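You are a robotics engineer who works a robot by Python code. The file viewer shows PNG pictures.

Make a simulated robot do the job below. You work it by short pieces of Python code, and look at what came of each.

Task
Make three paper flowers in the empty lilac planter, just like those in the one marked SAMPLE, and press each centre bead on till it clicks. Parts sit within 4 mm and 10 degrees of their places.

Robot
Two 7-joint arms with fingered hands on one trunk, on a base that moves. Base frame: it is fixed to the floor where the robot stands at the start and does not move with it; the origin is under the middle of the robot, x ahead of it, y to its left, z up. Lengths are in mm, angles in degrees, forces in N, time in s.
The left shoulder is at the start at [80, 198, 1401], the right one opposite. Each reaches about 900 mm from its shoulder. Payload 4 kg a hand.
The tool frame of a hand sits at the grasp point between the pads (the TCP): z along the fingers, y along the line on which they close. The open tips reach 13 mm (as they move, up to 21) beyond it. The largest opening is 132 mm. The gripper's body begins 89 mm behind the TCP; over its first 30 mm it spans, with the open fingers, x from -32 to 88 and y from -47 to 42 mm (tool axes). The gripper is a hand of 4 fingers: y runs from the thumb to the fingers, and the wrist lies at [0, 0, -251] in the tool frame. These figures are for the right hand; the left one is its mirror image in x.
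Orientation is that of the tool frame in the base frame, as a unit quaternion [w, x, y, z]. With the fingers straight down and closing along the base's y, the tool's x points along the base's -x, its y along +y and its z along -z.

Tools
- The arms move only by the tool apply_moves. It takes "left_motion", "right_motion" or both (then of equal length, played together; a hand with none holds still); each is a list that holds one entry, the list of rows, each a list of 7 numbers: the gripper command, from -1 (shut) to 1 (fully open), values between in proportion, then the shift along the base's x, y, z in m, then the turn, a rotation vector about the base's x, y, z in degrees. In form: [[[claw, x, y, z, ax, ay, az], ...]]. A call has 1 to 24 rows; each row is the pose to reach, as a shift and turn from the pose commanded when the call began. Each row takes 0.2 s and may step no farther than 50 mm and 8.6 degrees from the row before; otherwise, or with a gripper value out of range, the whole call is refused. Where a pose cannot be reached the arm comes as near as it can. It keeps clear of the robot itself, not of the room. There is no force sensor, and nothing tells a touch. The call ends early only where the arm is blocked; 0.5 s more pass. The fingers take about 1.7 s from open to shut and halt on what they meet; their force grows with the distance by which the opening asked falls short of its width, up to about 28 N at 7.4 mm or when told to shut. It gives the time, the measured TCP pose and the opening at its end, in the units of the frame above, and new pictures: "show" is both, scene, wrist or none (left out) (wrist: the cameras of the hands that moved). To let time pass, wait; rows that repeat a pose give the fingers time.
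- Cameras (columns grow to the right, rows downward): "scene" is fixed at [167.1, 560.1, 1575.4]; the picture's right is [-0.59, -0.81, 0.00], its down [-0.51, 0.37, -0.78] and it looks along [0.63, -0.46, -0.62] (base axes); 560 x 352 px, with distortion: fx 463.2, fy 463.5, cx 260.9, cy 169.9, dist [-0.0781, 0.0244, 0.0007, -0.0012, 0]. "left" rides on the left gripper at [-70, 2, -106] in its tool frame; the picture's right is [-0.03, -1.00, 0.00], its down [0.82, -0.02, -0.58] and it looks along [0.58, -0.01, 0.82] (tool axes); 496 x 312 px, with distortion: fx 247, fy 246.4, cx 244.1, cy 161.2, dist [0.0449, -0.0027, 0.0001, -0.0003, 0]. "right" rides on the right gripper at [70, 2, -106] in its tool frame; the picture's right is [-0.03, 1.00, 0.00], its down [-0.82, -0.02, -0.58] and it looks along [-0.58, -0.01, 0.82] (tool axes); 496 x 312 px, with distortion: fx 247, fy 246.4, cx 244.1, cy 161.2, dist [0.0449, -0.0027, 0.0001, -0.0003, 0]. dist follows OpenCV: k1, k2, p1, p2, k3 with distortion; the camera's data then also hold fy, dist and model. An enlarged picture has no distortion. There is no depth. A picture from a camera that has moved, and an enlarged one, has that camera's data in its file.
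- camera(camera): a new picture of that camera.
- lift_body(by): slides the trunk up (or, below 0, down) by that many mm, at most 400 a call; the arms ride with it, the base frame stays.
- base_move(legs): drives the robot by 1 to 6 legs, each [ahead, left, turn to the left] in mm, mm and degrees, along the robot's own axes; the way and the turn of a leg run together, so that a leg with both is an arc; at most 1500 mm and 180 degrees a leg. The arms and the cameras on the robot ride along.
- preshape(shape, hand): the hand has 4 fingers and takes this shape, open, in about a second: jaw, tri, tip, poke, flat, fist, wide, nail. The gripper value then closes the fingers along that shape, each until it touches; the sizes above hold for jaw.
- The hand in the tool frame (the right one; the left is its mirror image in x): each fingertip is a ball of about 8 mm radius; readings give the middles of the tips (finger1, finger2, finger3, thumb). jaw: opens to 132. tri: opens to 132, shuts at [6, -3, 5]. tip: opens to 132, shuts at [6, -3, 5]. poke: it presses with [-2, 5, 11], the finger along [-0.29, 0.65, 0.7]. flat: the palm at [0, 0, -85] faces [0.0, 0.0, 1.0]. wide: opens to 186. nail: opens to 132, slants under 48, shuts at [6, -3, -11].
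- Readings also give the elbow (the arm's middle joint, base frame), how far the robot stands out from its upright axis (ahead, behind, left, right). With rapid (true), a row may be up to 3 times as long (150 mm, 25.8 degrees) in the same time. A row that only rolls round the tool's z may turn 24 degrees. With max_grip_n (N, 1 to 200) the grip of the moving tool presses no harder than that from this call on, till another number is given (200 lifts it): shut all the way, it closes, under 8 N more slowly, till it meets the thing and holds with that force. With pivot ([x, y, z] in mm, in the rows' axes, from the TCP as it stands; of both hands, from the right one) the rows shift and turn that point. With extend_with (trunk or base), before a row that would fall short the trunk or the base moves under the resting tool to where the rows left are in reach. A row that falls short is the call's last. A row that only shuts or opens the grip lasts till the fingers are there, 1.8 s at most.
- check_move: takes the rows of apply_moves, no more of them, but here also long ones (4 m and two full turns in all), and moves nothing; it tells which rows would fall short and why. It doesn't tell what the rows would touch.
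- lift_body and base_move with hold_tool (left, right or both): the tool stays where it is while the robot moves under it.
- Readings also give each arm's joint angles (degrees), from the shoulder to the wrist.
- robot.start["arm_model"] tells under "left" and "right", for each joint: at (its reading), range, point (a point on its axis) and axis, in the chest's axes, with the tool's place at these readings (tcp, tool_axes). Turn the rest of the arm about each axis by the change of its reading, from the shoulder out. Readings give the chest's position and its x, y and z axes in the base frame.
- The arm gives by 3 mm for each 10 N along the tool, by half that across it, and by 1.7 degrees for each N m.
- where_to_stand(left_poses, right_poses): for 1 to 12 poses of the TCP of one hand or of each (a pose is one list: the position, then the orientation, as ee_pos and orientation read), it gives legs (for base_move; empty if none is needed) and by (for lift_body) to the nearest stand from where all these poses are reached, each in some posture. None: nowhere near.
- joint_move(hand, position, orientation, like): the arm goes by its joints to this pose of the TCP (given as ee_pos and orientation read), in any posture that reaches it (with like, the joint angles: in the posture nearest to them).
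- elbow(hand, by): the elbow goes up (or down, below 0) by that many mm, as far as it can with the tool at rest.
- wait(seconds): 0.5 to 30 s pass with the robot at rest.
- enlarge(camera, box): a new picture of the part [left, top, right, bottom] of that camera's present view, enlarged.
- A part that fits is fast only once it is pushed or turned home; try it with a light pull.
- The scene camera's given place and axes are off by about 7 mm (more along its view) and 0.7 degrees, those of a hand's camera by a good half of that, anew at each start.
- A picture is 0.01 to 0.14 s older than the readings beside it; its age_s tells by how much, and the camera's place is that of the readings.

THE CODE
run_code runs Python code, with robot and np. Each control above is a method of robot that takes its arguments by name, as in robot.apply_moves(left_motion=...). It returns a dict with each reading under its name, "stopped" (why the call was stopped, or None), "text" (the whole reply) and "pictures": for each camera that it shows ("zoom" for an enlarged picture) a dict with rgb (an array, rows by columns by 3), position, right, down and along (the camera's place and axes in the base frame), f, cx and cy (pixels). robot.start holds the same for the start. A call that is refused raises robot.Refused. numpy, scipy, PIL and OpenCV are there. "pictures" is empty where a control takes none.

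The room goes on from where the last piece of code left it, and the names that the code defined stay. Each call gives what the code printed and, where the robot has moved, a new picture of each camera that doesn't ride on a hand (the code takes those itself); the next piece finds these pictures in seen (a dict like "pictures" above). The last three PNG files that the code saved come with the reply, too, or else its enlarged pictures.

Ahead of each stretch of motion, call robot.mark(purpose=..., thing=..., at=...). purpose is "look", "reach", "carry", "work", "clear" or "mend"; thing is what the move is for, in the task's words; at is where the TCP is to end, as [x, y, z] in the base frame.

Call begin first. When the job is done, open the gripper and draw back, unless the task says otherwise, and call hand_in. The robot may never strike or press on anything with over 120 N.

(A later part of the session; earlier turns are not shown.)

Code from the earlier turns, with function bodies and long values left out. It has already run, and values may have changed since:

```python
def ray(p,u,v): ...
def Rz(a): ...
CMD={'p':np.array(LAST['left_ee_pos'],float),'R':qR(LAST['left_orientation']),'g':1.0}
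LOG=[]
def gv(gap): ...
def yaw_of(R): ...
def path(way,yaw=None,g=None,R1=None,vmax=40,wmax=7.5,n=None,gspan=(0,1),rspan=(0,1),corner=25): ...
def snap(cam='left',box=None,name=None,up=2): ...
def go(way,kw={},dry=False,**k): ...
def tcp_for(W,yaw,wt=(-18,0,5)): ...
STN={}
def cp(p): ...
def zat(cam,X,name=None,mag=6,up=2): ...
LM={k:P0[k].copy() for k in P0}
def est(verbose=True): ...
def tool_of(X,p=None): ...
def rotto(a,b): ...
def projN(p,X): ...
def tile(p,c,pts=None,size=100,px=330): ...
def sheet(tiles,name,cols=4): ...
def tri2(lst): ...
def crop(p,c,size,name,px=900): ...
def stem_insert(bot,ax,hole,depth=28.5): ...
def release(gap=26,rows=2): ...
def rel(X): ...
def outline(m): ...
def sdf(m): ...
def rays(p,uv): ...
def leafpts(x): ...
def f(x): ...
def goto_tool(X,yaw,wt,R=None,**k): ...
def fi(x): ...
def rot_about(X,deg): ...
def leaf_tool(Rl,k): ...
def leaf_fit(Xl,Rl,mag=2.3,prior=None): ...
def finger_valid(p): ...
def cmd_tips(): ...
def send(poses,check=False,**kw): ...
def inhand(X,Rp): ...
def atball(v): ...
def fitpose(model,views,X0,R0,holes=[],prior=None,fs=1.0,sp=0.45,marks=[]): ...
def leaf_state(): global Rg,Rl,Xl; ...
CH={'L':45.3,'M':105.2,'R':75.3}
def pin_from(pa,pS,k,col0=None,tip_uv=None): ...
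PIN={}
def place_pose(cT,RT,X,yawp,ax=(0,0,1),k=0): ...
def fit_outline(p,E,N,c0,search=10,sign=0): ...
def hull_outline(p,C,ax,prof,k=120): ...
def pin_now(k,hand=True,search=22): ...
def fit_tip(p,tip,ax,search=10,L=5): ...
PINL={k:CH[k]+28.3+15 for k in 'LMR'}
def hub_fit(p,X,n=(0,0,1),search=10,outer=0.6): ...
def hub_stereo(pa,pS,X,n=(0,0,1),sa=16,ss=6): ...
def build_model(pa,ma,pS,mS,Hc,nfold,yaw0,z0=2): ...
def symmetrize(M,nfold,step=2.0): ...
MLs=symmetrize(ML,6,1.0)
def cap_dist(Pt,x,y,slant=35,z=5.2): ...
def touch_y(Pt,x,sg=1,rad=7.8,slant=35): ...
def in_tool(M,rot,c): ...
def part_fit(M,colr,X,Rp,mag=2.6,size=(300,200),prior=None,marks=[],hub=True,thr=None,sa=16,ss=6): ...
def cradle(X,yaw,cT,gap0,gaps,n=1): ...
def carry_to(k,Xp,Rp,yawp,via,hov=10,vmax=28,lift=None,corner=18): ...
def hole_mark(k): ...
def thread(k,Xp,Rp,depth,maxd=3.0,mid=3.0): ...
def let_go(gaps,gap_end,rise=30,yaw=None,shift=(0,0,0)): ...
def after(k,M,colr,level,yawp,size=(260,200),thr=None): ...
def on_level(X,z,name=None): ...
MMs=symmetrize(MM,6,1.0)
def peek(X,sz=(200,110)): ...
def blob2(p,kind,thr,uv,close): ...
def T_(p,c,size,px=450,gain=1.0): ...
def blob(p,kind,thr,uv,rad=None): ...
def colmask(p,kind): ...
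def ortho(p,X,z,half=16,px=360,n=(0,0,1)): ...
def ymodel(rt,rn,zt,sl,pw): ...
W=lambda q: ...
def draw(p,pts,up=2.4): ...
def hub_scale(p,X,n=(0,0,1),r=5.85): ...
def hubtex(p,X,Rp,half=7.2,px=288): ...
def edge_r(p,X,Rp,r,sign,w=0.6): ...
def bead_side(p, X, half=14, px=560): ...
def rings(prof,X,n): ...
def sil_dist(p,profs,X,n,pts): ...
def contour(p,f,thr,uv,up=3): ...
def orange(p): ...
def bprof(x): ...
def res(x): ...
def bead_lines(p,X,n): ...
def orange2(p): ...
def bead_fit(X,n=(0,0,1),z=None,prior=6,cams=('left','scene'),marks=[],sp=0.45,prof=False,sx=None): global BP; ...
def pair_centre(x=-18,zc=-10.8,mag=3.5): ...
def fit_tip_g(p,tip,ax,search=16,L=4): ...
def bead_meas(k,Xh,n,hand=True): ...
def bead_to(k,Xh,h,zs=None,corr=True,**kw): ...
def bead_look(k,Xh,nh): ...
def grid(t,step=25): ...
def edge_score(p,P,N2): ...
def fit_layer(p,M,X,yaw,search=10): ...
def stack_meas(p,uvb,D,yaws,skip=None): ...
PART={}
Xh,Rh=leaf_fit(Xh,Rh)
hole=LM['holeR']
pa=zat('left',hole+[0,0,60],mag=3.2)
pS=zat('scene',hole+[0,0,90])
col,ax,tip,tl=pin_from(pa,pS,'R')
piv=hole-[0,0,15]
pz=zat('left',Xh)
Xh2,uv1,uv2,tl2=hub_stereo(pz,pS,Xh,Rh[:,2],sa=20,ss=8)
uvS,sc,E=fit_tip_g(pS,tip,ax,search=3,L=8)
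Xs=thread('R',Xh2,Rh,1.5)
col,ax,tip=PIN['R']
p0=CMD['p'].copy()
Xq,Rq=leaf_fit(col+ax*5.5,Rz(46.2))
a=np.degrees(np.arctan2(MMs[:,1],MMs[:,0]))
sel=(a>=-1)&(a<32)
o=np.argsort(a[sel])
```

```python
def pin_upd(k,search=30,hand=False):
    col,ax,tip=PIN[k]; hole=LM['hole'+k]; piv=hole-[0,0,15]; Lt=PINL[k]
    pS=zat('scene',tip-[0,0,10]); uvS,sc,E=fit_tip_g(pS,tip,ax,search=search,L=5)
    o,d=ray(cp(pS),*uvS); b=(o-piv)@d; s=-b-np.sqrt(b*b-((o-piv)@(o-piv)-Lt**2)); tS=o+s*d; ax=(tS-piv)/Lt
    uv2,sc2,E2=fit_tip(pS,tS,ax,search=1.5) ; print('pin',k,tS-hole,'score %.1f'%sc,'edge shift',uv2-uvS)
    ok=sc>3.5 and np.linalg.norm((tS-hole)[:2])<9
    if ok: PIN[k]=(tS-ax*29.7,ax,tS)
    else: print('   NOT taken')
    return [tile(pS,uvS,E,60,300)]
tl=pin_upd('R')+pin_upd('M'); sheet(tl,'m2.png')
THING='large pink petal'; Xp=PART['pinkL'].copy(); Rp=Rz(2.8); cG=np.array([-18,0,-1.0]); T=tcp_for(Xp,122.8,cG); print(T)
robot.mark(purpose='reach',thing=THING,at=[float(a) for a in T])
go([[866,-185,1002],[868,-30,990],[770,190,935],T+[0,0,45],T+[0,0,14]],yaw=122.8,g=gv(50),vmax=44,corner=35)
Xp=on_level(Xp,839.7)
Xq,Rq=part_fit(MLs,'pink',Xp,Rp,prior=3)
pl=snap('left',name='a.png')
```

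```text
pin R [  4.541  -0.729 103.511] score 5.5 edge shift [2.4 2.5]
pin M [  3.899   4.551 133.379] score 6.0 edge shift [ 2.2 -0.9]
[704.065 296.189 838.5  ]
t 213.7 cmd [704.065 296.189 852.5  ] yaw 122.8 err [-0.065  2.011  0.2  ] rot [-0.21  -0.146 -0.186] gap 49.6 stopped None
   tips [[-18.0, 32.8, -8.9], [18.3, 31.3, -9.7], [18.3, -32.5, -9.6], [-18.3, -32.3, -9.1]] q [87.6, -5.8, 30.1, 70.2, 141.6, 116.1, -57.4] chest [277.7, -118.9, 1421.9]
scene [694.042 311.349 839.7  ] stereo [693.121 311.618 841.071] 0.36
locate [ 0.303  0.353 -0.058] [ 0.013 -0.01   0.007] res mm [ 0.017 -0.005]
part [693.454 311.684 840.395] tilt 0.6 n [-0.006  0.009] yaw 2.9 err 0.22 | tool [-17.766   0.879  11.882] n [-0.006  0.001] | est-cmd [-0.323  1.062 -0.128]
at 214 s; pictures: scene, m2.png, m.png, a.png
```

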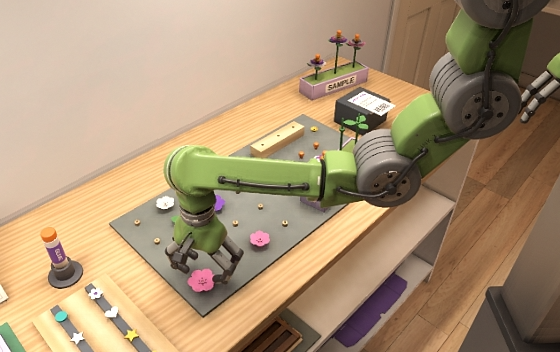

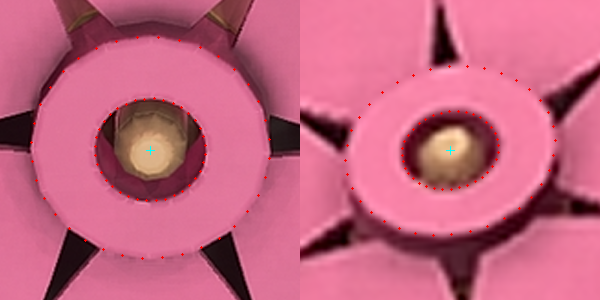

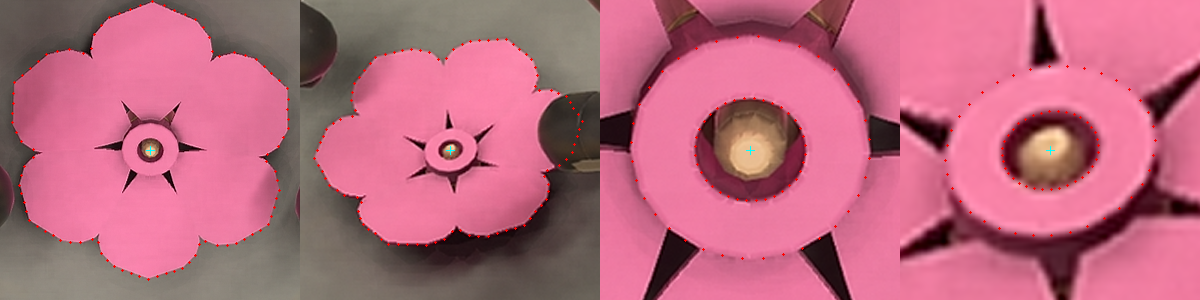

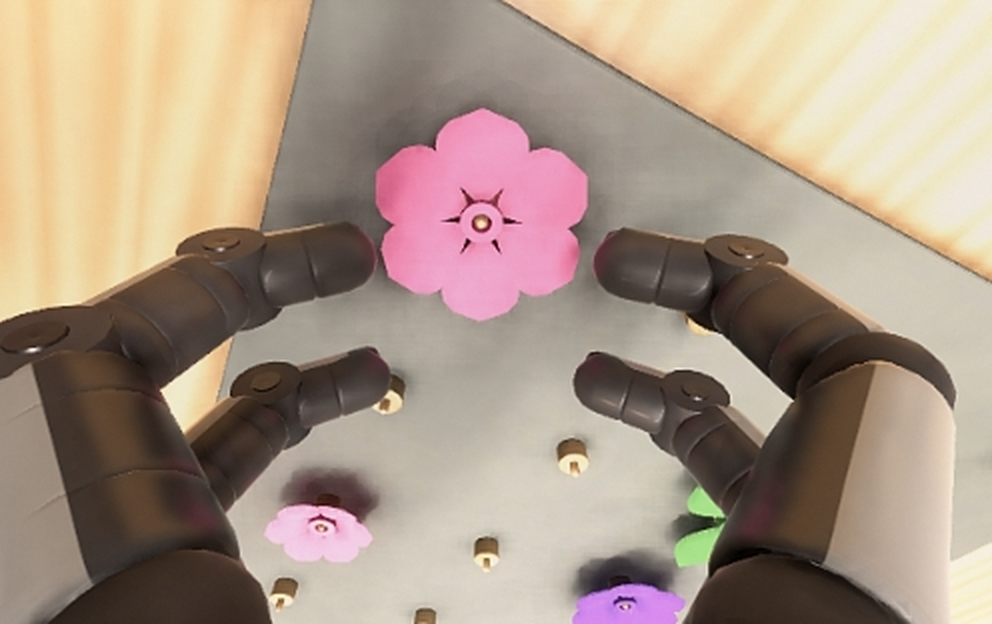

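```python
Xp=0.5*(Xp+Xq); yc=pair_centre(-18,zc=-9.2,mag=2); cG=np.array([-18,np.clip(yc,-0.5,0.5),-1.2])
T,R1=goto_tool(Xp,122.9,cG); print(T)
send(path([T],R1=R1,vmax=6)+[(T,R1,gv(34))],max_grip_n=1)
Xq,Rq=part_fit(MLs,'pink',Xp,Rq,prior=6); pl=snap('left',name='a.png')
```

```text
pair [np.float64(30.603519940688095), np.float64(-33.33041322230466)] centre -1.3634466408082808
[703.255 295.149 839.216]
t 215.3 cmd [703.255 295.149 839.216] yaw 123.1 err [0.645 1.651 0.284] rot [ 0.017 -0.29  -0.222] gap 39.8 stopped None
   tips [[-17.4, 29.2, -9.8], [18.5, 27.7, -11.1], [18.3, -26.9, -10.9], [-18.1, -27.7, -10.5]] q [87.2, -5.3, 28.2, 69.7, 142.9, 112.7, -55.0] chest [277.7, -119.0, 1421.9]
part [692.677 311.105 840.868] tilt 0.7 n [-0.009 -0.009] yaw 2.9 err 0.15 | tool [-18.208   0.933  -0.801] n [-0.001  0.01 ] | est-cmd [0.066 1.157 0.787]
at 215 s; pictures: scene, m.png, a.png
```

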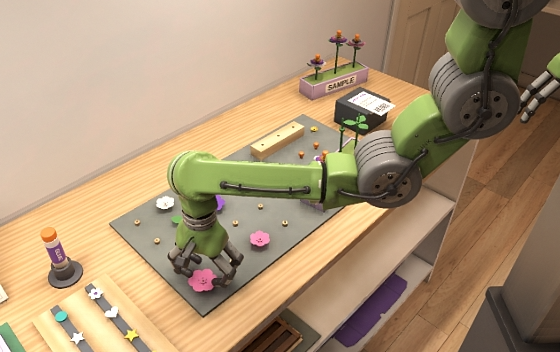

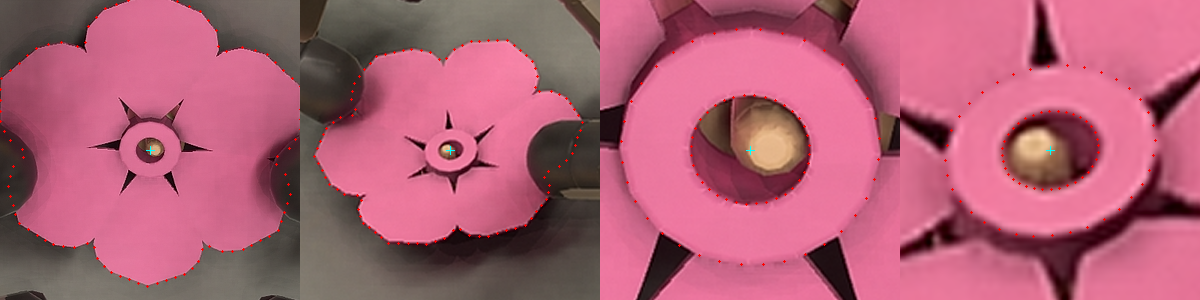

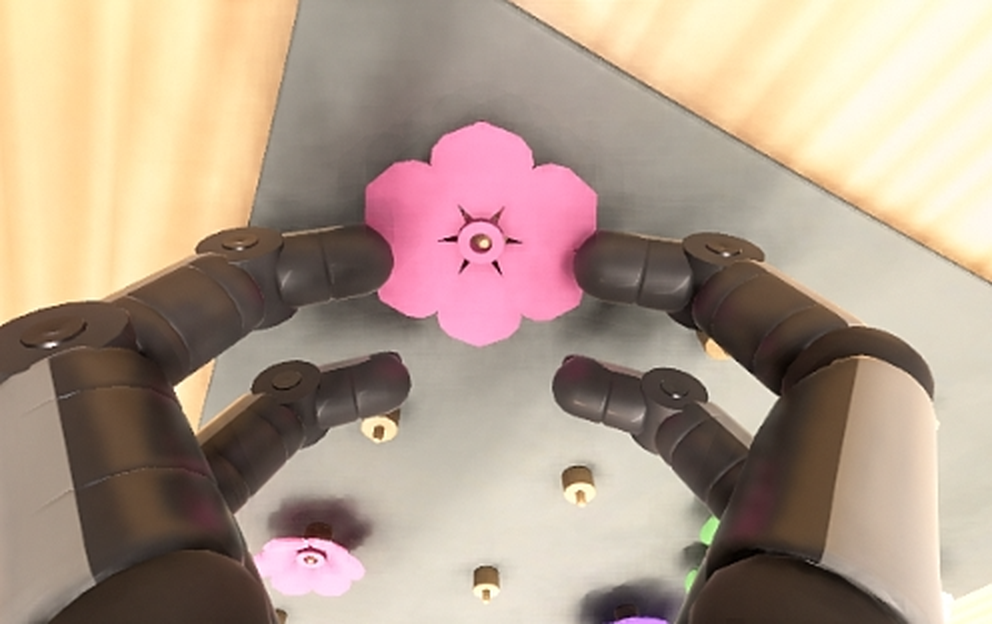

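```python
robot.mark(purpose='carry',thing=THING,at=[float(a) for a in T+[0,0,11]])
ey=R1[:,1]
send([(T+[0,0,z]-ey*s,R1,gv(26)) for z,s in [(0.2,0.3),(0.6,0.6),(1.3,0.6),(2.2,0.6),(3.4,0.6),(5,0.6),(7.5,0.6),(11,0.6)]])
Xq,Rq=part_fit(MLs,'pink',Xq+[0,0,10],Rq,prior=6); pl=snap('left',name='a.png')
```

```text
t 217.3 cmd [703.758 295.477 850.216] yaw 123.1 err [ 0.042  1.123 -1.116] rot [ 0.017 -0.29  -0.222] gap 40.3 stopped None
   tips [[-18.2, 28.8, -10.4], [18.5, 27.7, -11.1], [17.9, -28.6, -11.3], [-18.1, -27.7, -10.5]] q [87.2, -6.1, 29.6, 70.6, 141.8, 115.0, -56.2] chest [277.6, -119.0, 1421.9]
part [693.054 310.724 850.047] tilt 0.6 n [-0.008 -0.006] yaw 2.9 err 0.21 | tool [-18.048   1.006  -0.564] n [-0.002  0.006] | est-cmd [-0.091  0.616 -0.774]
at 217 s; pictures: scene, m.png, a.png
```

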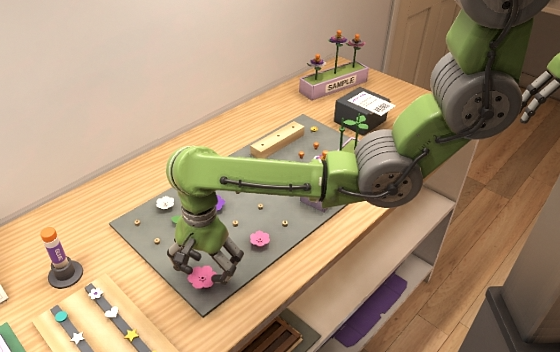

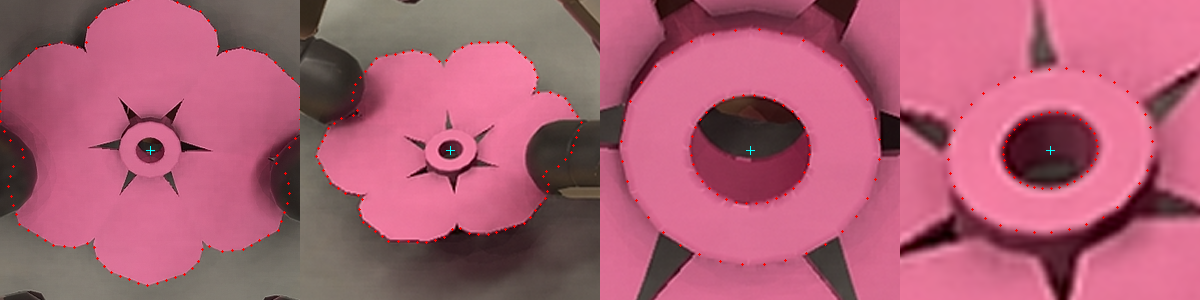

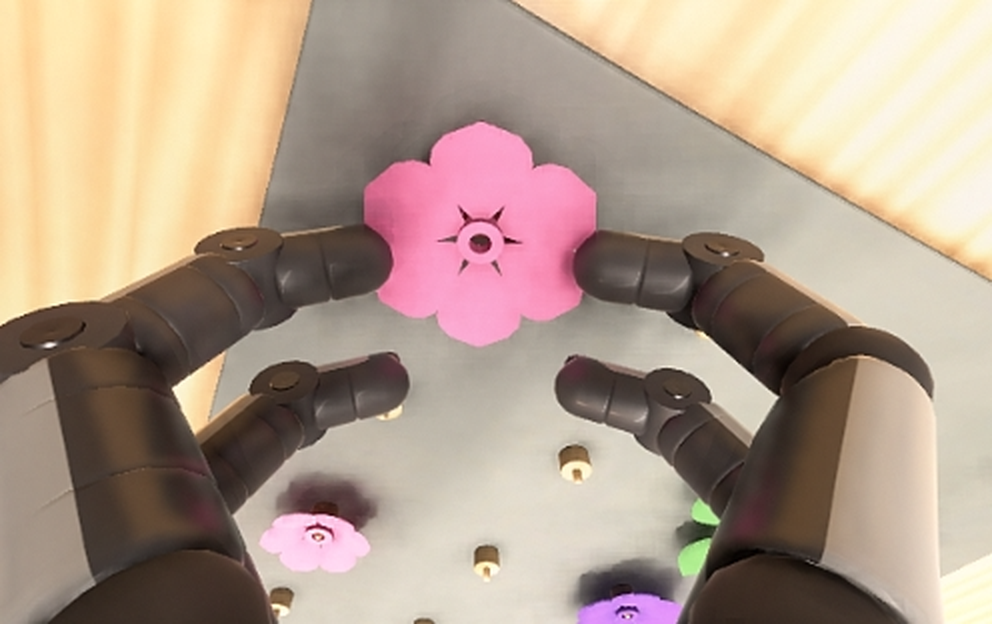

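```python
def pin_upd(k,search=30):
    col,ax,tip=PIN[k]; hole=LM['hole'+k]; piv=hole-[0,0,15]; Lt=PINL[k]
    pS=zat('scene',tip-[0,0,10]); uvg,sc,E=fit_tip_g(pS,tip,ax,search=search,L=5)
    def on(uv):
        o,d=ray(cp(pS),*uv); b=(o-piv)@d; s=-b-np.sqrt(b*b-((o-piv)@(o-piv)-Lt**2)); return o+s*d
    tS=on(uvg); ax=(tS-piv)/Lt
    c0,E2,N=hull_outline(pS,tS,ax,[(1.9,-5),(1.9,-1.2),(0.85,0)]); up=c0-projN(pS,tS-ax*5)[0]; up/=np.linalg.norm(up); m=N@up>-0.25
    uv2,sc2=fit_outline(pS,E2[m],N[m],c0,1.5,sign=0); t2=on(uv2)
    print('pin',k,'green',tS-hole,'score %.1f'%sc,'| edges',t2-hole,'%.1f'%sc2)
    tS=0.5*(tS+t2); ax=(tS-piv)/np.linalg.norm(tS-piv)
    if sc>3.5 and np.linalg.norm((tS-hole)[:2])<9: PIN[k]=(tS-ax*29.7,ax,tS)
    else: print('   NOT taken')
    return [tile(pS,uvg,E,50,300),tile(pS,uv2,E2[m]+uv2,50,300)]
sheet(pin_upd('R')+pin_upd('M'),'m2.png')
```

```text
pin R green [  5.028  -1.294 103.486] score 5.5 | edges [  4.428  -0.611 103.516] 4.9
pin M green [  4.204   4.358 133.376] score 5.9 | edges [  3.666   4.937 133.373] 5.0
at 217 s; pictures: m2.png
```

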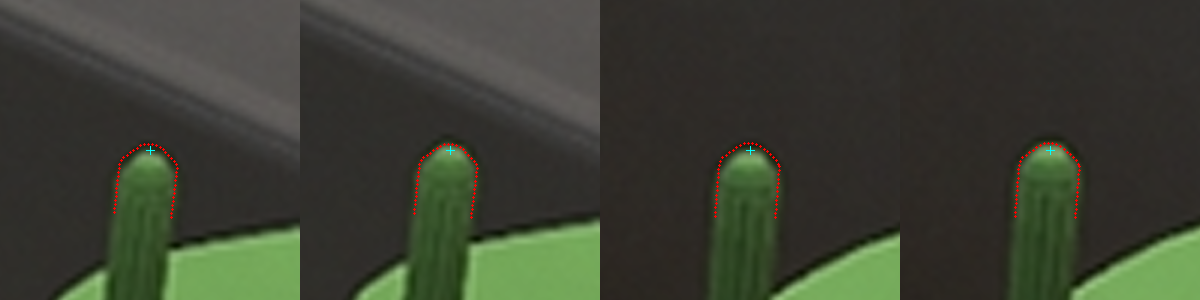

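```python
def pin_upd(k,search=30):
    col,ax,tip=PIN[k]; hole=LM['hole'+k]; piv=hole-[0,0,15]; Lt=PINL[k]
    pS=zat('scene',tip-[0,0,10]); uvg,sc,E=fit_tip_g(pS,tip,ax,search=search,L=5)
    def on(uv):
        o,d=ray(cp(pS),*uv); b=(o-piv)@d; s=-b-np.sqrt(b*b-((o-piv)@(o-piv)-Lt**2)); return o+s*d
    tS=on(uvg); ax=(tS-piv)/Lt
    c0,E2,N=hull_outline(pS,tS,ax,[(1.9,-5),(1.9,-1.2),(0.85,0)]); up=c0-projN(pS,tS-ax*5)[0]; up/=np.linalg.norm(up); m=N@up>-0.25
    uv2,sc2=fit_outline(pS,E2[m],N[m],c0,1.5,sign=0); t2=on(uv2)
    print('pin',k,'green',tS-hole,'score %.1f'%sc,'| edges',t2-hole,'%.1f'%sc2)
    tS=t2; ax=(tS-piv)/np.linalg.norm(tS-piv)
    if sc>3.5 and np.linalg.norm((tS-hole)[:2])<9: PIN[k]=(tS-ax*29.7,ax,tS)
    else: print('   NOT taken')
    return [tile(pS,uv2,E2[m]+uv2,50,300)]
pin_upd('R'); pin_upd('M')
def carry2(k,Xp,Rp,yawp,way,hov=10,vmax=36,corner=28,dry=False,rspan=(0.05,0.9)):
    tip=PIN[k][2]; cT,RT=inhand(Xp,Rp); T,R1=place_pose(cT,RT,tip+[0,0,hov],yawp); print('T',T,'yaw %.1f'%yaw_of(R1))
    W_=[CMD['p']+[0,0,22]]+[[w[0],w[1],T[2]+w[2]] for w in way]+[T]
    if dry: return go(W_,R1=R1,vmax=vmax,corner=corner,rspan=rspan,dry=True)
    robot.mark(purpose='carry',thing=THING,at=[float(a) for a in T-[0,0,hov+10]])
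    go(W_,R1=R1,vmax=vmax,corner=corner,rspan=rspan)
    t,R=est(False); return t+R@cT,R@RT
Xh,Rh=carry2('R',Xq,Rq,14.2,[(780,170,-55),(868,-20,0),(868,-170,8),(835,-208,5)],vmax=40)
Xh,Rh=part_fit(MLs,'pink',Xh,Rh,prior=6); pl=snap('left',name='a.png'); print(Xh-PIN['R'][2])
```

```text
pin R green [  4.867  -1.04  103.496] score 5.4 | edges [  4.237  -0.383 103.524] 5.0
pin M green [  4.166   4.369 133.377] score 5.9 | edges [  3.629   4.947 133.373] 5.1
T [ 808.259 -212.158  990.597] yaw 134.1
t 221.9 cmd [ 808.259 -212.158  990.597] yaw 134.1 err [ 0.141 -0.042 -0.197] rot [ 0.112 -0.199 -0.617] gap 40.3 stopped None
   tips [[-18.2, 28.8, -10.4], [18.5, 27.7, -11.1], [17.9, -28.6, -11.3], [-18.1, -27.7, -10.5]] q [6.2, -3.9, 39.7, 80.5, 111.3, 158.1, 4.9] chest [278.3, -119.9, 1420.7]
part [ 795.737 -199.827  990.65 ] tilt 0.5 n [-0.003 -0.008] yaw 13.8 err 0.22 | tool [-17.977   0.877  -0.528] n [0.002 0.011] | est-cmd [ 0.515 -0.078 -0.51 ]
[0.758 0.068 9.445]
at 222 s; pictures: scene, m.png, a.png
```

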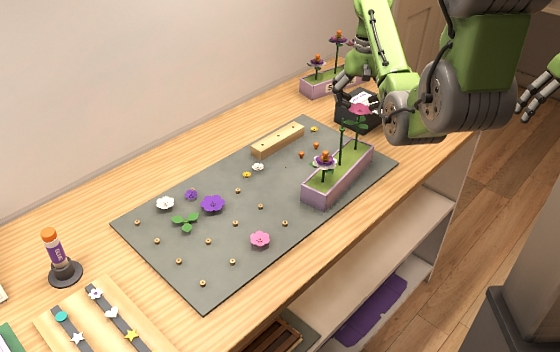

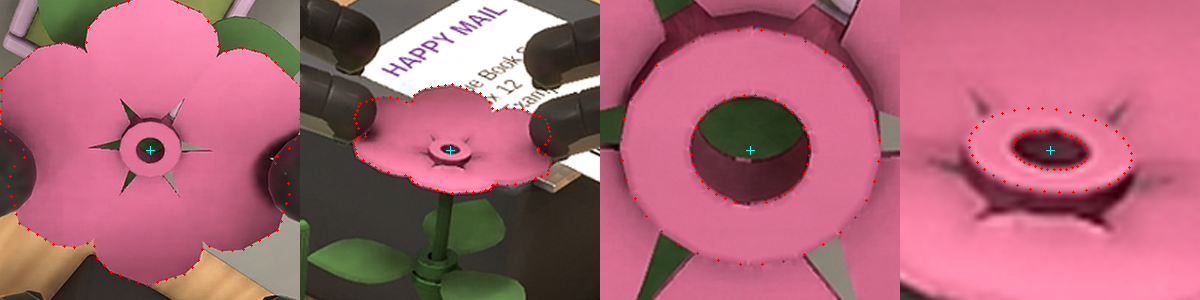

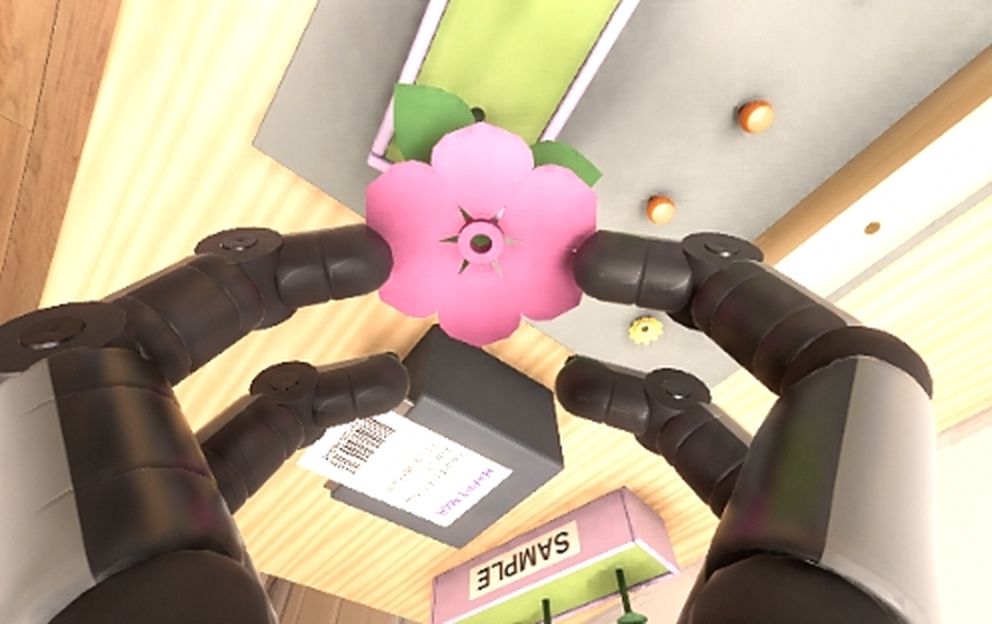

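```python
def enter(k,Xh,h=3.6,maxd=2.5):
    tip=PIN[k][2]; d=np.r_[(tip-Xh)[:2],0]; assert np.linalg.norm(d)<maxd; tot=Xh[2]-tip[2]-h
    n=max(2,int(np.ceil(tot/3))); p0=CMD['p'].copy()
    send([(p0+d*min(1,(i+1)/max(1,n-1))-[0,0,tot*(i+1)/n],CMD['R'],CMD['g']) for i in range(n)]); return Xh+d-[0,0,tot]
def hole_view(Xh,k,n=(0,0,1)):
    pz=zat('left',Xh,mag=6); uv,s,sc,E=hub_fit(pz,Xh,n,search=25); q=dict(pz); q['rgb']=(255*(pz['rgb']/255.)**0.6).astype(np.uint8)
    o,d=ray(cp(pz),*uv); Xc=o+d*((Xh-o)@d); tipc=np.r_[Xc[:2],Xc[2]-(Xh[2]-PIN[k][2][2])]
    c0,E2,N=hull_outline(pz,tipc,[0,0,1],[(1.9,-5),(1.9,-1.2),(0.85,0)]); b=zat('scene',Xh)
    sheet([tile(q,uv,None,130,450),tile(q,uv,E2+c0,130,450),tile(b,projN(b,Xh)[0],None,130,450)],'m3.png'); est()
Xe=enter('R',Xh,2.5); hole_view(Xe,'R')
```

```text
t 222.9 cmd [ 807.501 -212.226  983.652] yaw 134.1 err [0.599 1.626 0.748] rot [ 0.095  0.056 -0.617] gap 40.3 stopped None
   tips [[-18.2, 28.8, -10.4], [18.5, 27.7, -11.1], [17.9, -28.6, -11.3], [-18.1, -27.7, -10.5]] q [6.2, -3.4, 37.5, 81.6, 112.9, 156.3, 6.5] chest [278.5, -119.9, 1420.7]
est-cmd [ 0.451  1.116 -0.056] [ 0.082 -0.133 -0.526]
at 223 s; pictures: scene, m3.png
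```

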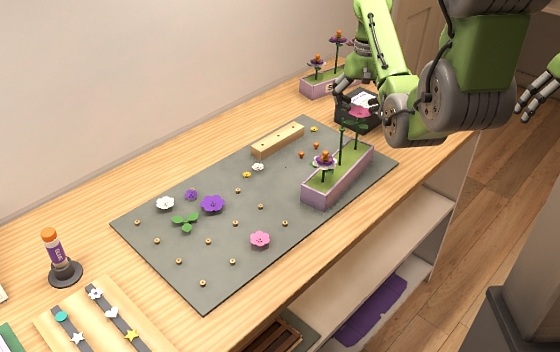

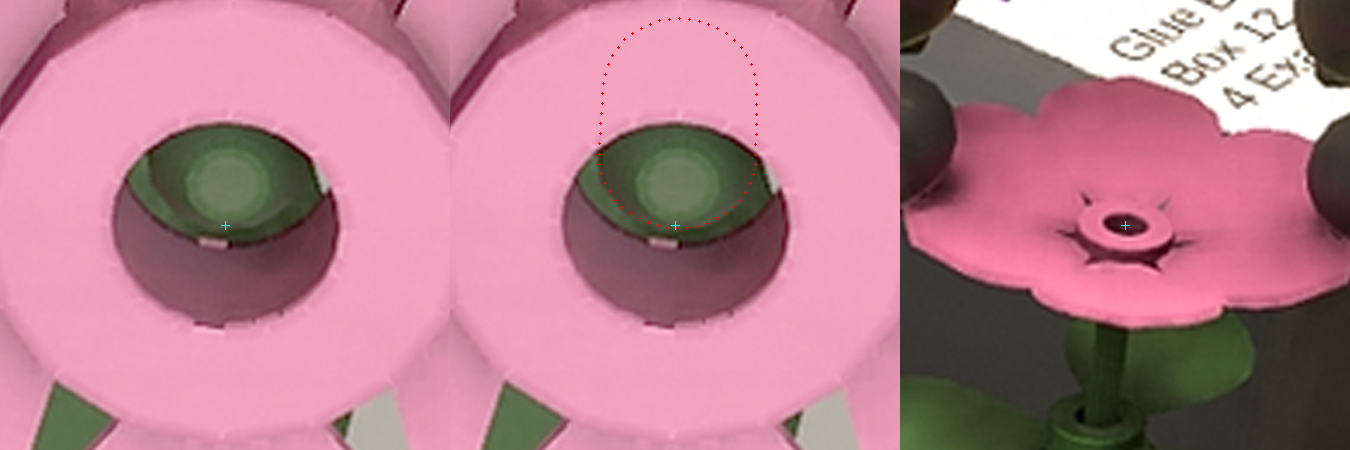

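```python
def seat_z(k,level): return LM['hole'+k][2]+CH[k]+4.45*level+0.1
def seat(k,Xe,level,over=0.2,pull=0.5):
    hole=LM['hole'+k]; d=np.r_[(hole-Xe)[:2],0]; L=np.linalg.norm(d)
    if L>1.0: d*=(L+pull)/L
    tot=Xe[2]-seat_z(k,level)+over; p0=CMD['p'].copy(); n=max(3,int(np.ceil(tot/3.3)))
    s=np.linspace(0,1,n+1)[1:]; s=1-(1-s)**1.35
    send([(p0+d*np.clip((tot*u-3)/max(tot-5,0.5),0,1)-[0,0,tot*u],CMD['R'],CMD['g']) for u in s]); return Xe+d-[0,0,tot]
Xs=seat('R',Xe,2); peek(Xs,(330,200))
```

```text
t 224.5 cmd [ 802.766 -211.797  961.728] yaw 134.1 err [0.134 0.197 0.272] rot [ 0.158 -0.093 -0.   ] gap 40.3 stopped None
   tips [[-18.2, 28.8, -10.4], [18.5, 27.7, -11.1], [17.9, -28.6, -11.3], [-18.1, -27.7, -10.5]] q [5.9, -2.1, 31.2, 84.5, 117.9, 150.7, 12.2] chest [278.5, -119.9, 1420.7]
at 225 s; pictures: scene, m3.png
```

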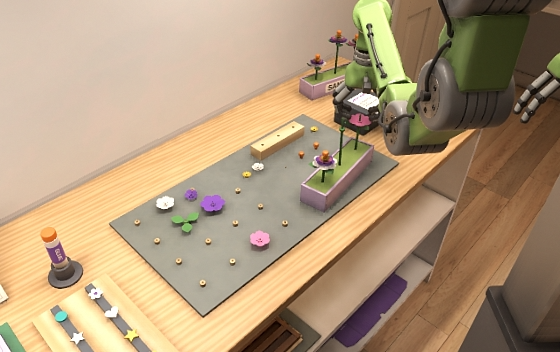

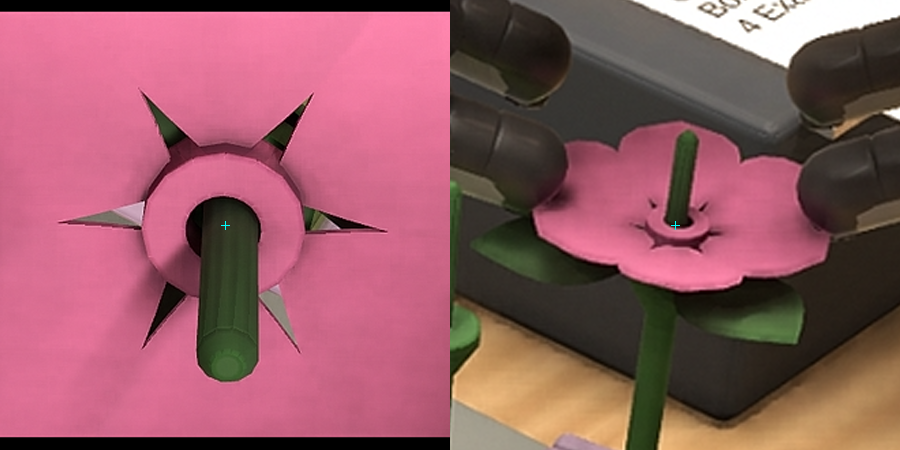

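```python
def after2(k,M,colr,level,yawp,size=(260,200),thr=None,mag=2.6):
    STN.pop(('left',len(LOG)-1),None); tl=pin_upd(k); col,ax,tip=PIN[k]
    pa=zat('left',tip); uv,sc,E=fit_tip_g(pa,tip,ax,search=22); sheet(tl+[tile(pa,uv,E,120,300)],'m2.png'); print('hand pin',uv-projN(pa,tip)[0],'%.1f'%sc)
    Xs=tip-ax*(tip[2]-seat_z(k,level))
    X,R_=part_fit(M,colr,Xs,rotto([0,0,1],ax)@Rz(yawp),hub=False,marks=[(pa,tip,uv)] if sc>4 else [],size=size,prior=15,thr=thr,mag=mag)
    print('seat dz %.1f'%(X[2]-seat_z(k,level)),'off axis',X-tip-ax*((X-tip)@ax)); return X,R_
let_go([45,51],51,rise=36)
PIN['R']=(LM['holeR']+[0,0,74],np.array([0,0,1.]),LM['holeR']+[0,0,103.6])
X_,R_=after2('R',MLs,'pink',2,14.2,size=(300,220))
```

```text
t 226.8 cmd [ 802.766 -211.797  997.728] yaw 134.1 err [-0.066  0.197  0.172] rot [ 0.158 -0.093 -0.   ] gap 50.9 stopped None
   tips [[-18.0, 33.3, -8.4], [17.6, 32.8, -7.7], [17.8, -33.5, -8.5], [-17.2, -33.0, -9.2]] q [5.8, -6.0, 43.2, 79.8, 108.8, 161.0, 3.1] chest [278.3, -119.9, 1420.7]
pin R green [ -0.433   1.202 103.593] score 6.2 | edges [ -0.112   0.87  103.597] 7.0
hand pin [-8.6  8.5] 6.8
part [ 790.191 -199.466  961.489] tilt 0.5 n [-0.008  0.005] yaw 13.8 err 0.14 | tool [-17.328   0.206  36.685] n [-0.011  0.008] | est-cmd [-0.212  0.088  0.413]
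seat dz -0.5 off axis [-0.458 -0.679  0.005]
at 227 s; pictures: scene, m2.png, m.png
```

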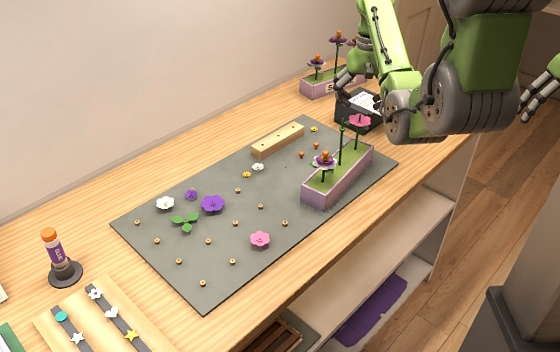

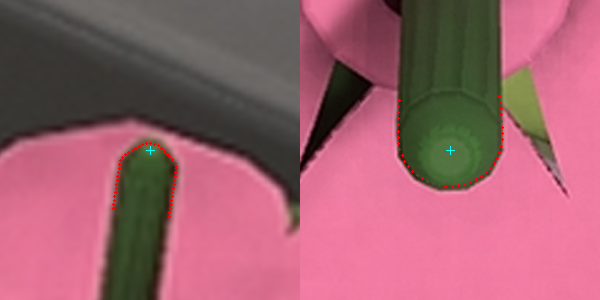

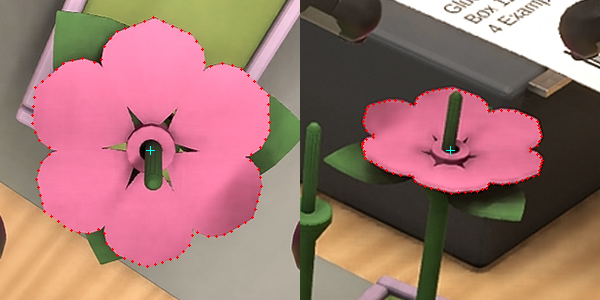

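```python
def approach(X,yaw,cT,way,gap,hov=13,vmax=42,corner=35,**k):
    T=tcp_for(X,yaw,cT); robot.mark(purpose='reach',thing=THING,at=[float(a) for a in T])
    go(way+[T+[0,0,45],T+[0,0,hov]],yaw=yaw,g=gv(gap),vmax=vmax,corner=corner,**k)
THING='medium white petal'; Xp=PART['whiteM'].copy(); Rp=Rz(27.9); cM=np.array([-18,0,-1.4])
approach(Xp,87.9,cM,[[872,-180,1001],[900,0,975]],41)
Xp=on_level(Xp,839.7)
Xq,Rq=part_fit(MMs,'white',Xp,Rp,prior=3,mag=3.2)
pl=snap('left',name='a.png')
```

```text
t 231.5 cmd [935.732 248.227 851.1  ] yaw 87.9 err [-0.232 -0.927 -0.5  ] rot [ 0.245  0.077 -0.169] gap 41.5 stopped None
   tips [[-18.4, 28.7, -11.0], [17.5, 28.7, -10.7], [17.8, -28.1, -11.2], [-17.7, -28.9, -10.6]] q [64.5, 37.4, 8.5, 33.1, 151.6, 94.3, -58.8] chest [278.8, -118.6, 1421.4]
scene [936.27  266.509 839.7  ] stereo [936.441 266.246 839.638] 0.44
locate [-0.141  0.358 -0.153] [ 0.015  0.005 -0.002] res mm [-0.006 -0.015]
part [936.123 266.495 840.133] tilt 0.3 n [0.004 0.002] yaw 27.7 err 0.26 | tool [-18.42   -0.196   9.767] n [-0.002 -0.003] | est-cmd [-0.521 -0.129 -1.197]
at 232 s; pictures: scene, m2.png, m.png, a.png
```

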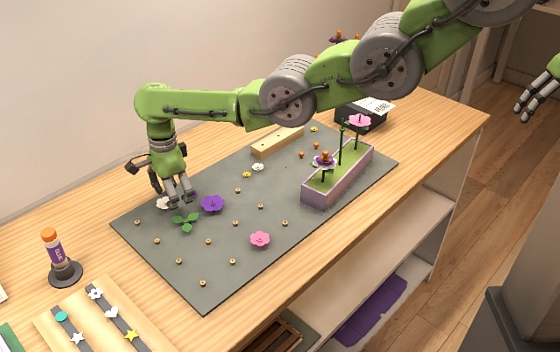

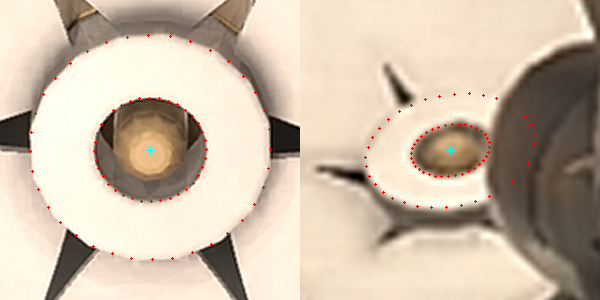

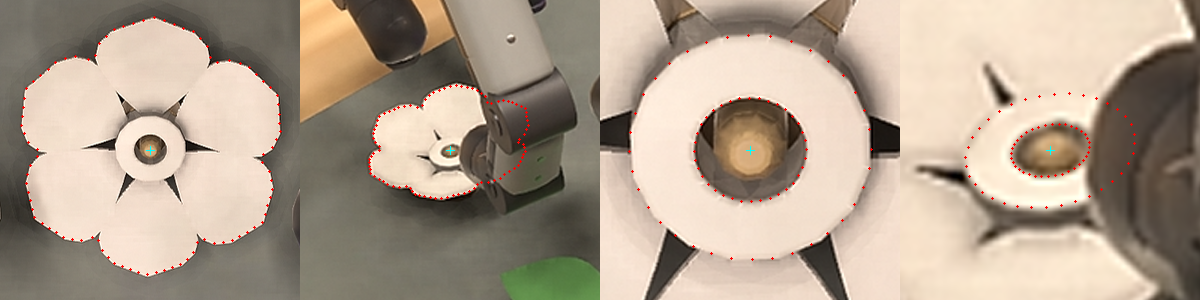

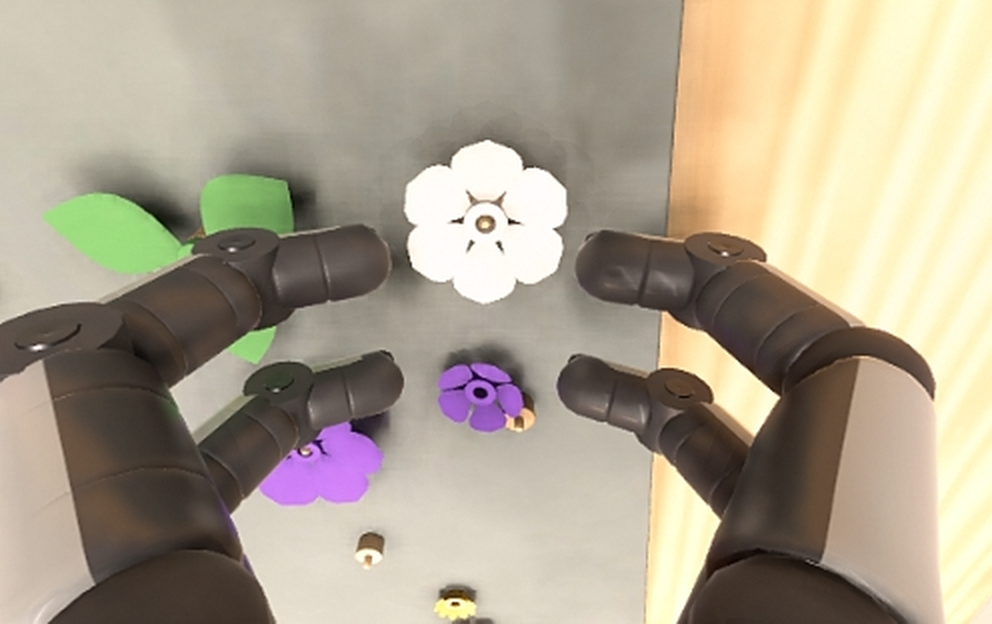

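```python
PSa=zat('left',PART['purpS'],mag=5)
def take(X,yaw,cT,gclose,gap_exp,pair=-18,n=1,gap0=None,lift=(0.4,1.0,1.8,2.9,4.5,7,11)):
    T,R1=goto_tool(X,yaw,cT)
    r=send(path([T],R1=R1,vmax=6,g=None if gap0 is None else gv(gap0))+[(T,R1,gclose)],max_grip_n=n)
    g=np.array(r['left_fingertips']); y=g[np.sign(g[:,0])==np.sign(pair),1]; half=abs(y[0]-y[1])/2; print('half width',half,'expected',gap_exp)
    assert abs(half-gap_exp)<2.2
    robot.mark(purpose='carry',thing=THING,at=[float(a) for a in T+[0,0,lift[-1]]])
    send([(T+[0,0,z],R1,gclose) for z in lift])
Xp=0.5*(Xp+Xq); take(Xp,87.7,[-18,0.3,-1.4],gv(20),23.3)
Xq,Rq=part_fit(MMs,'white',Xp+[0,0,10],Rq,prior=6,mag=3.2,hub=False); pl=snap('left',name='a.png')
```

```text
t 234.0 cmd [936.306 248.629 839.702] yaw 87.9 err [-0.306  0.671 -0.702] rot [ 0.239  0.161 -0.142] gap 27.1 stopped None
   tips [[-18.0, 22.4, -10.0], [17.8, 20.8, -11.7], [18.5, -18.8, -11.2], [-18.8, -24.3, -11.1]] q [64.5, 40.2, 5.3, 30.5, 153.2, 90.4, -57.2] chest [278.8, -118.5, 1421.4]
half width 23.35 expected 23.3
t 235.7 cmd [936.306 248.629 850.702] yaw 87.9 err [ 0.894  1.271 -0.702] rot [ 0.239  0.161 -0.142] gap 26.4 stopped None
   tips [[-18.0, 22.4, -10.0], [17.8, 20.8, -11.7], [18.5, -18.8, -11.2], [-18.8, -24.3, -11.1]] q [64.4, 37.9, 8.1, 32.7, 151.7, 93.9, -58.6] chest [278.9, -118.6, 1421.4]
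part [937.926 266.554 851.084] tilt 1.1 n [-0.016 -0.011] yaw 27.9 err 0.27 | tool [-17.975  -0.614  -1.009] n [0.012 0.016] | est-cmd [ 0.269 -0.01  -0.62 ]
at 236 s; pictures: scene, m.png, a.png
```

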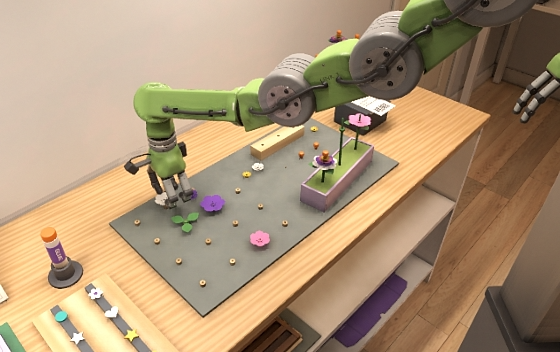

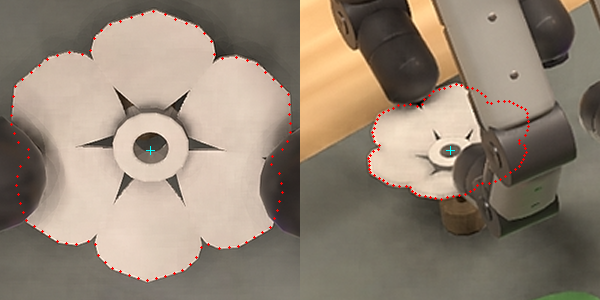

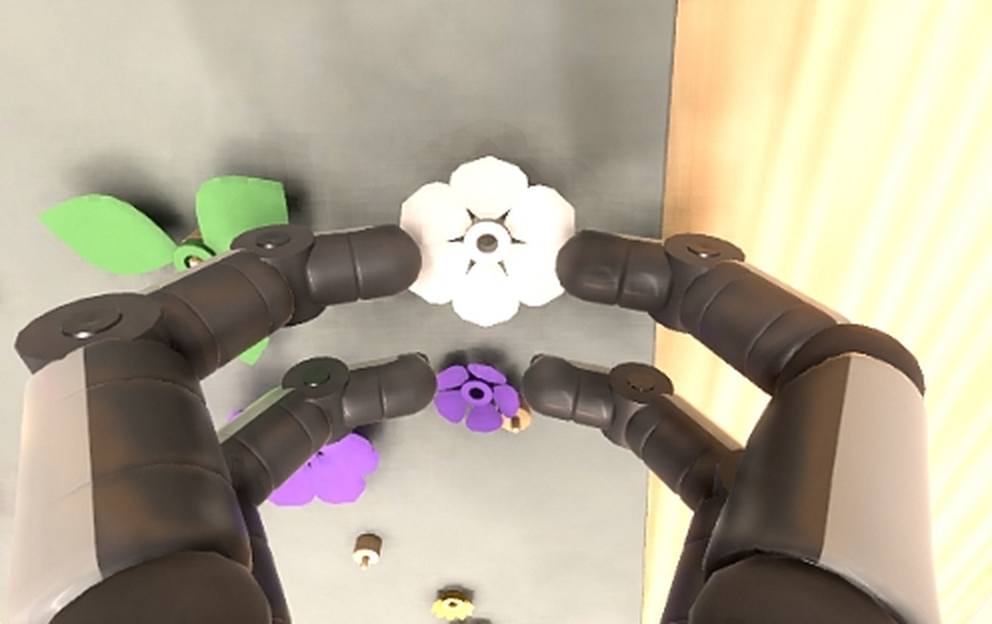

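```python
tl=pin_upd('R')
Xh,Rh=carry2('R',Xq,Rq,39.3,[(915,130,-55),(888,-30,0),(870,-180,8),(828,-216,5)],vmax=40)
Xh,Rh=part_fit(MMs,'white',Xh,Rh,prior=6,mag=3.2,thr=(0.45,0.42)); pl=snap('left',name='a.png'); print(Xh-PIN['R'][2])
```

```text
pin R green [ -0.21    0.742 103.597] score 5.2 | edges [ -0.046   0.458 103.599] 7.6
T [ 792.91  -216.914  990.502] yaw 99.1
t 240.8 cmd [ 792.91  -216.914  990.502] yaw 99.1 err [ 0.19  -0.086 -0.402] rot [-0.211  0.111 -0.214] gap 26.4 stopped None
   tips [[-18.0, 22.4, -10.0], [17.8, 20.8, -11.7], [18.5, -18.8, -11.2], [-18.8, -24.3, -11.1]] q [5.2, -9.7, 47.6, 77.1, 116.1, 154.2, -24.8] chest [278.4, -121.0, 1422.4]
part [ 791.067 -199.042  990.276] tilt 1.1 n [ 0.009 -0.018] yaw 38.7 err 0.25 | tool [-18.226  -0.816  -0.826] n [0.036 0.012] | est-cmd [ 0.131 -0.277 -0.733]
[0.37  0.011 8.996]
at 241 s; pictures: scene, m.png, a.png
```

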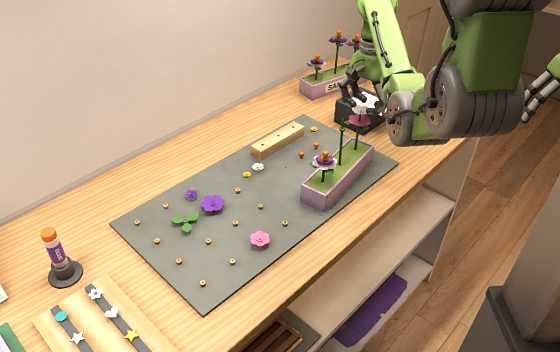

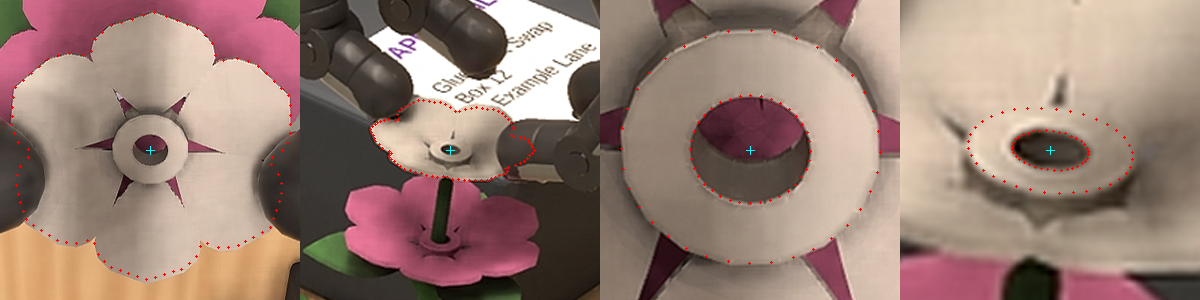

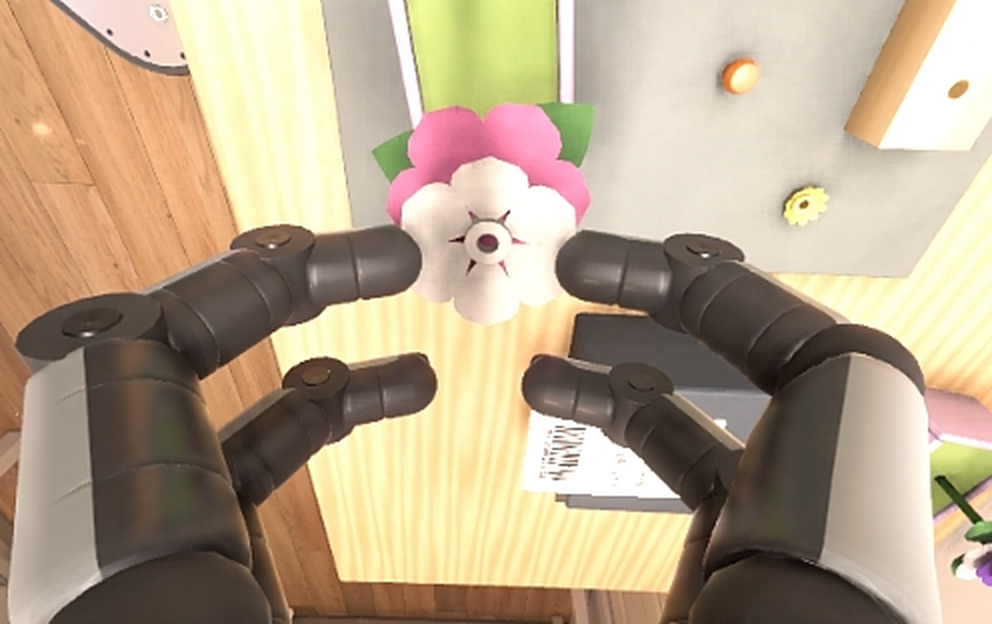

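```python
Xe=enter('R',Xh,2.5); hole_view(Xe,'R')
```

```text
t 241.7 cmd [ 792.541 -216.926  984.006] yaw 99.1 err [-1.241  0.626 -0.606] rot [-0.136  0.198 -0.215] gap 26.4 stopped None
   tips [[-18.0, 22.4, -10.0], [17.8, 20.8, -11.7], [18.5, -18.8, -11.2], [-18.8, -24.3, -11.1]] q [5.3, -9.3, 45.7, 78.0, 117.4, 152.6, -23.6] chest [278.5, -121.0, 1422.4]
est-cmd [-0.024  0.095 -0.711] [-0.218  0.134 -0.258]
at 242 s; pictures: scene, m3.png
```

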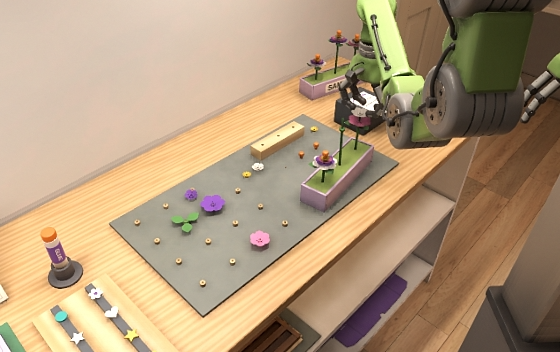

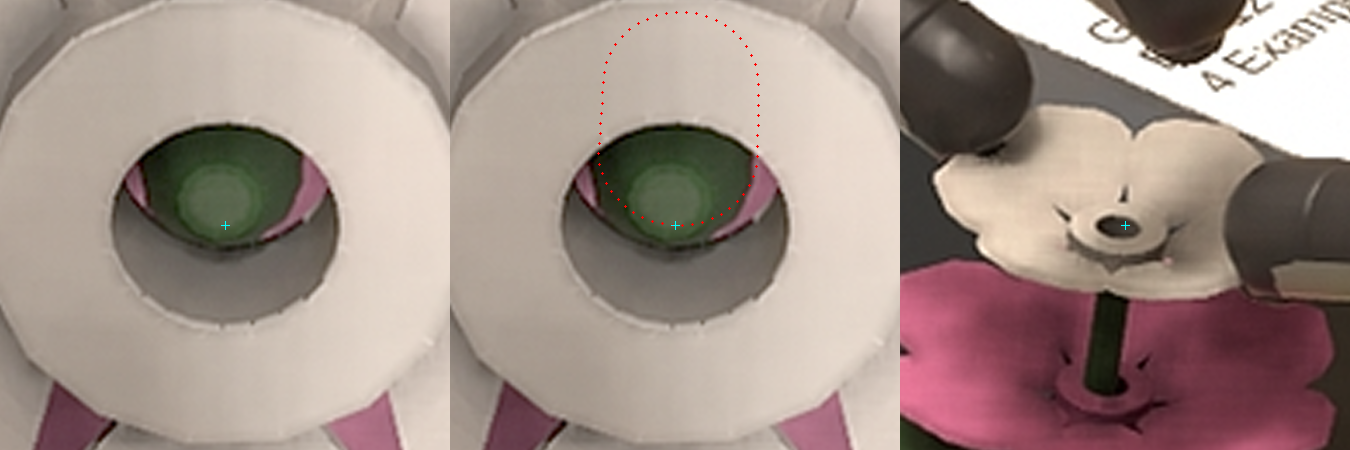

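```python
Xs=seat('R',Xe+[0,0.4,0],3,over=0.1)
let_go([35,41],41,rise=32)
X_,R_=after2('R',MMs,'white',3,39,size=(260,180),thr=(0.45,0.42),mag=3)
```

```text
t 243.3 cmd [ 792.586 -217.784  966.557] yaw 99.1 err [-1.686  0.384 -0.657] rot [-0.211  0.111 -0.214] gap 26.4 stopped None
   tips [[-18.0, 22.4, -10.0], [17.8, 20.8, -11.7], [18.5, -18.8, -11.2], [-18.8, -24.3, -11.1]] q [5.1, -7.8, 40.8, 79.6, 121.2, 148.2, -19.7] chest [278.4, -121.0, 1422.4]
t 245.7 cmd [ 792.586 -217.784  998.557] yaw 99.1 err [ 0.614  0.284 -0.357] rot [-0.284  0.023 -0.138] gap 40.7 stopped None
   tips [[-18.3, 27.5, -11.6], [18.2, 27.3, -10.8], [17.9, -29.5, -11.3], [-17.8, -28.9, -11.3]] q [5.1, -10.6, 50.2, 76.2, 114.3, 156.3, -26.5] chest [278.4, -121.0, 1422.4]
pin R green [ -0.618   1.339 103.591] score 6.4 | edges [ -0.207   0.625 103.598] 8.9
hand pin [2.1   9.433] 6.5
part [ 790.042 -199.075  967.156] tilt 1.7 n [-0.029  0.009] yaw 38.9 err 0.49 | tool [-19.532  -1.017  30.304] n [0.003 0.044] | est-cmd [-0.119 -0.164 -0.761]
seat dz 0.7 off axis [-0.519 -0.114 -0.   ]
at 246 s; pictures: scene, m2.png, m.png
```

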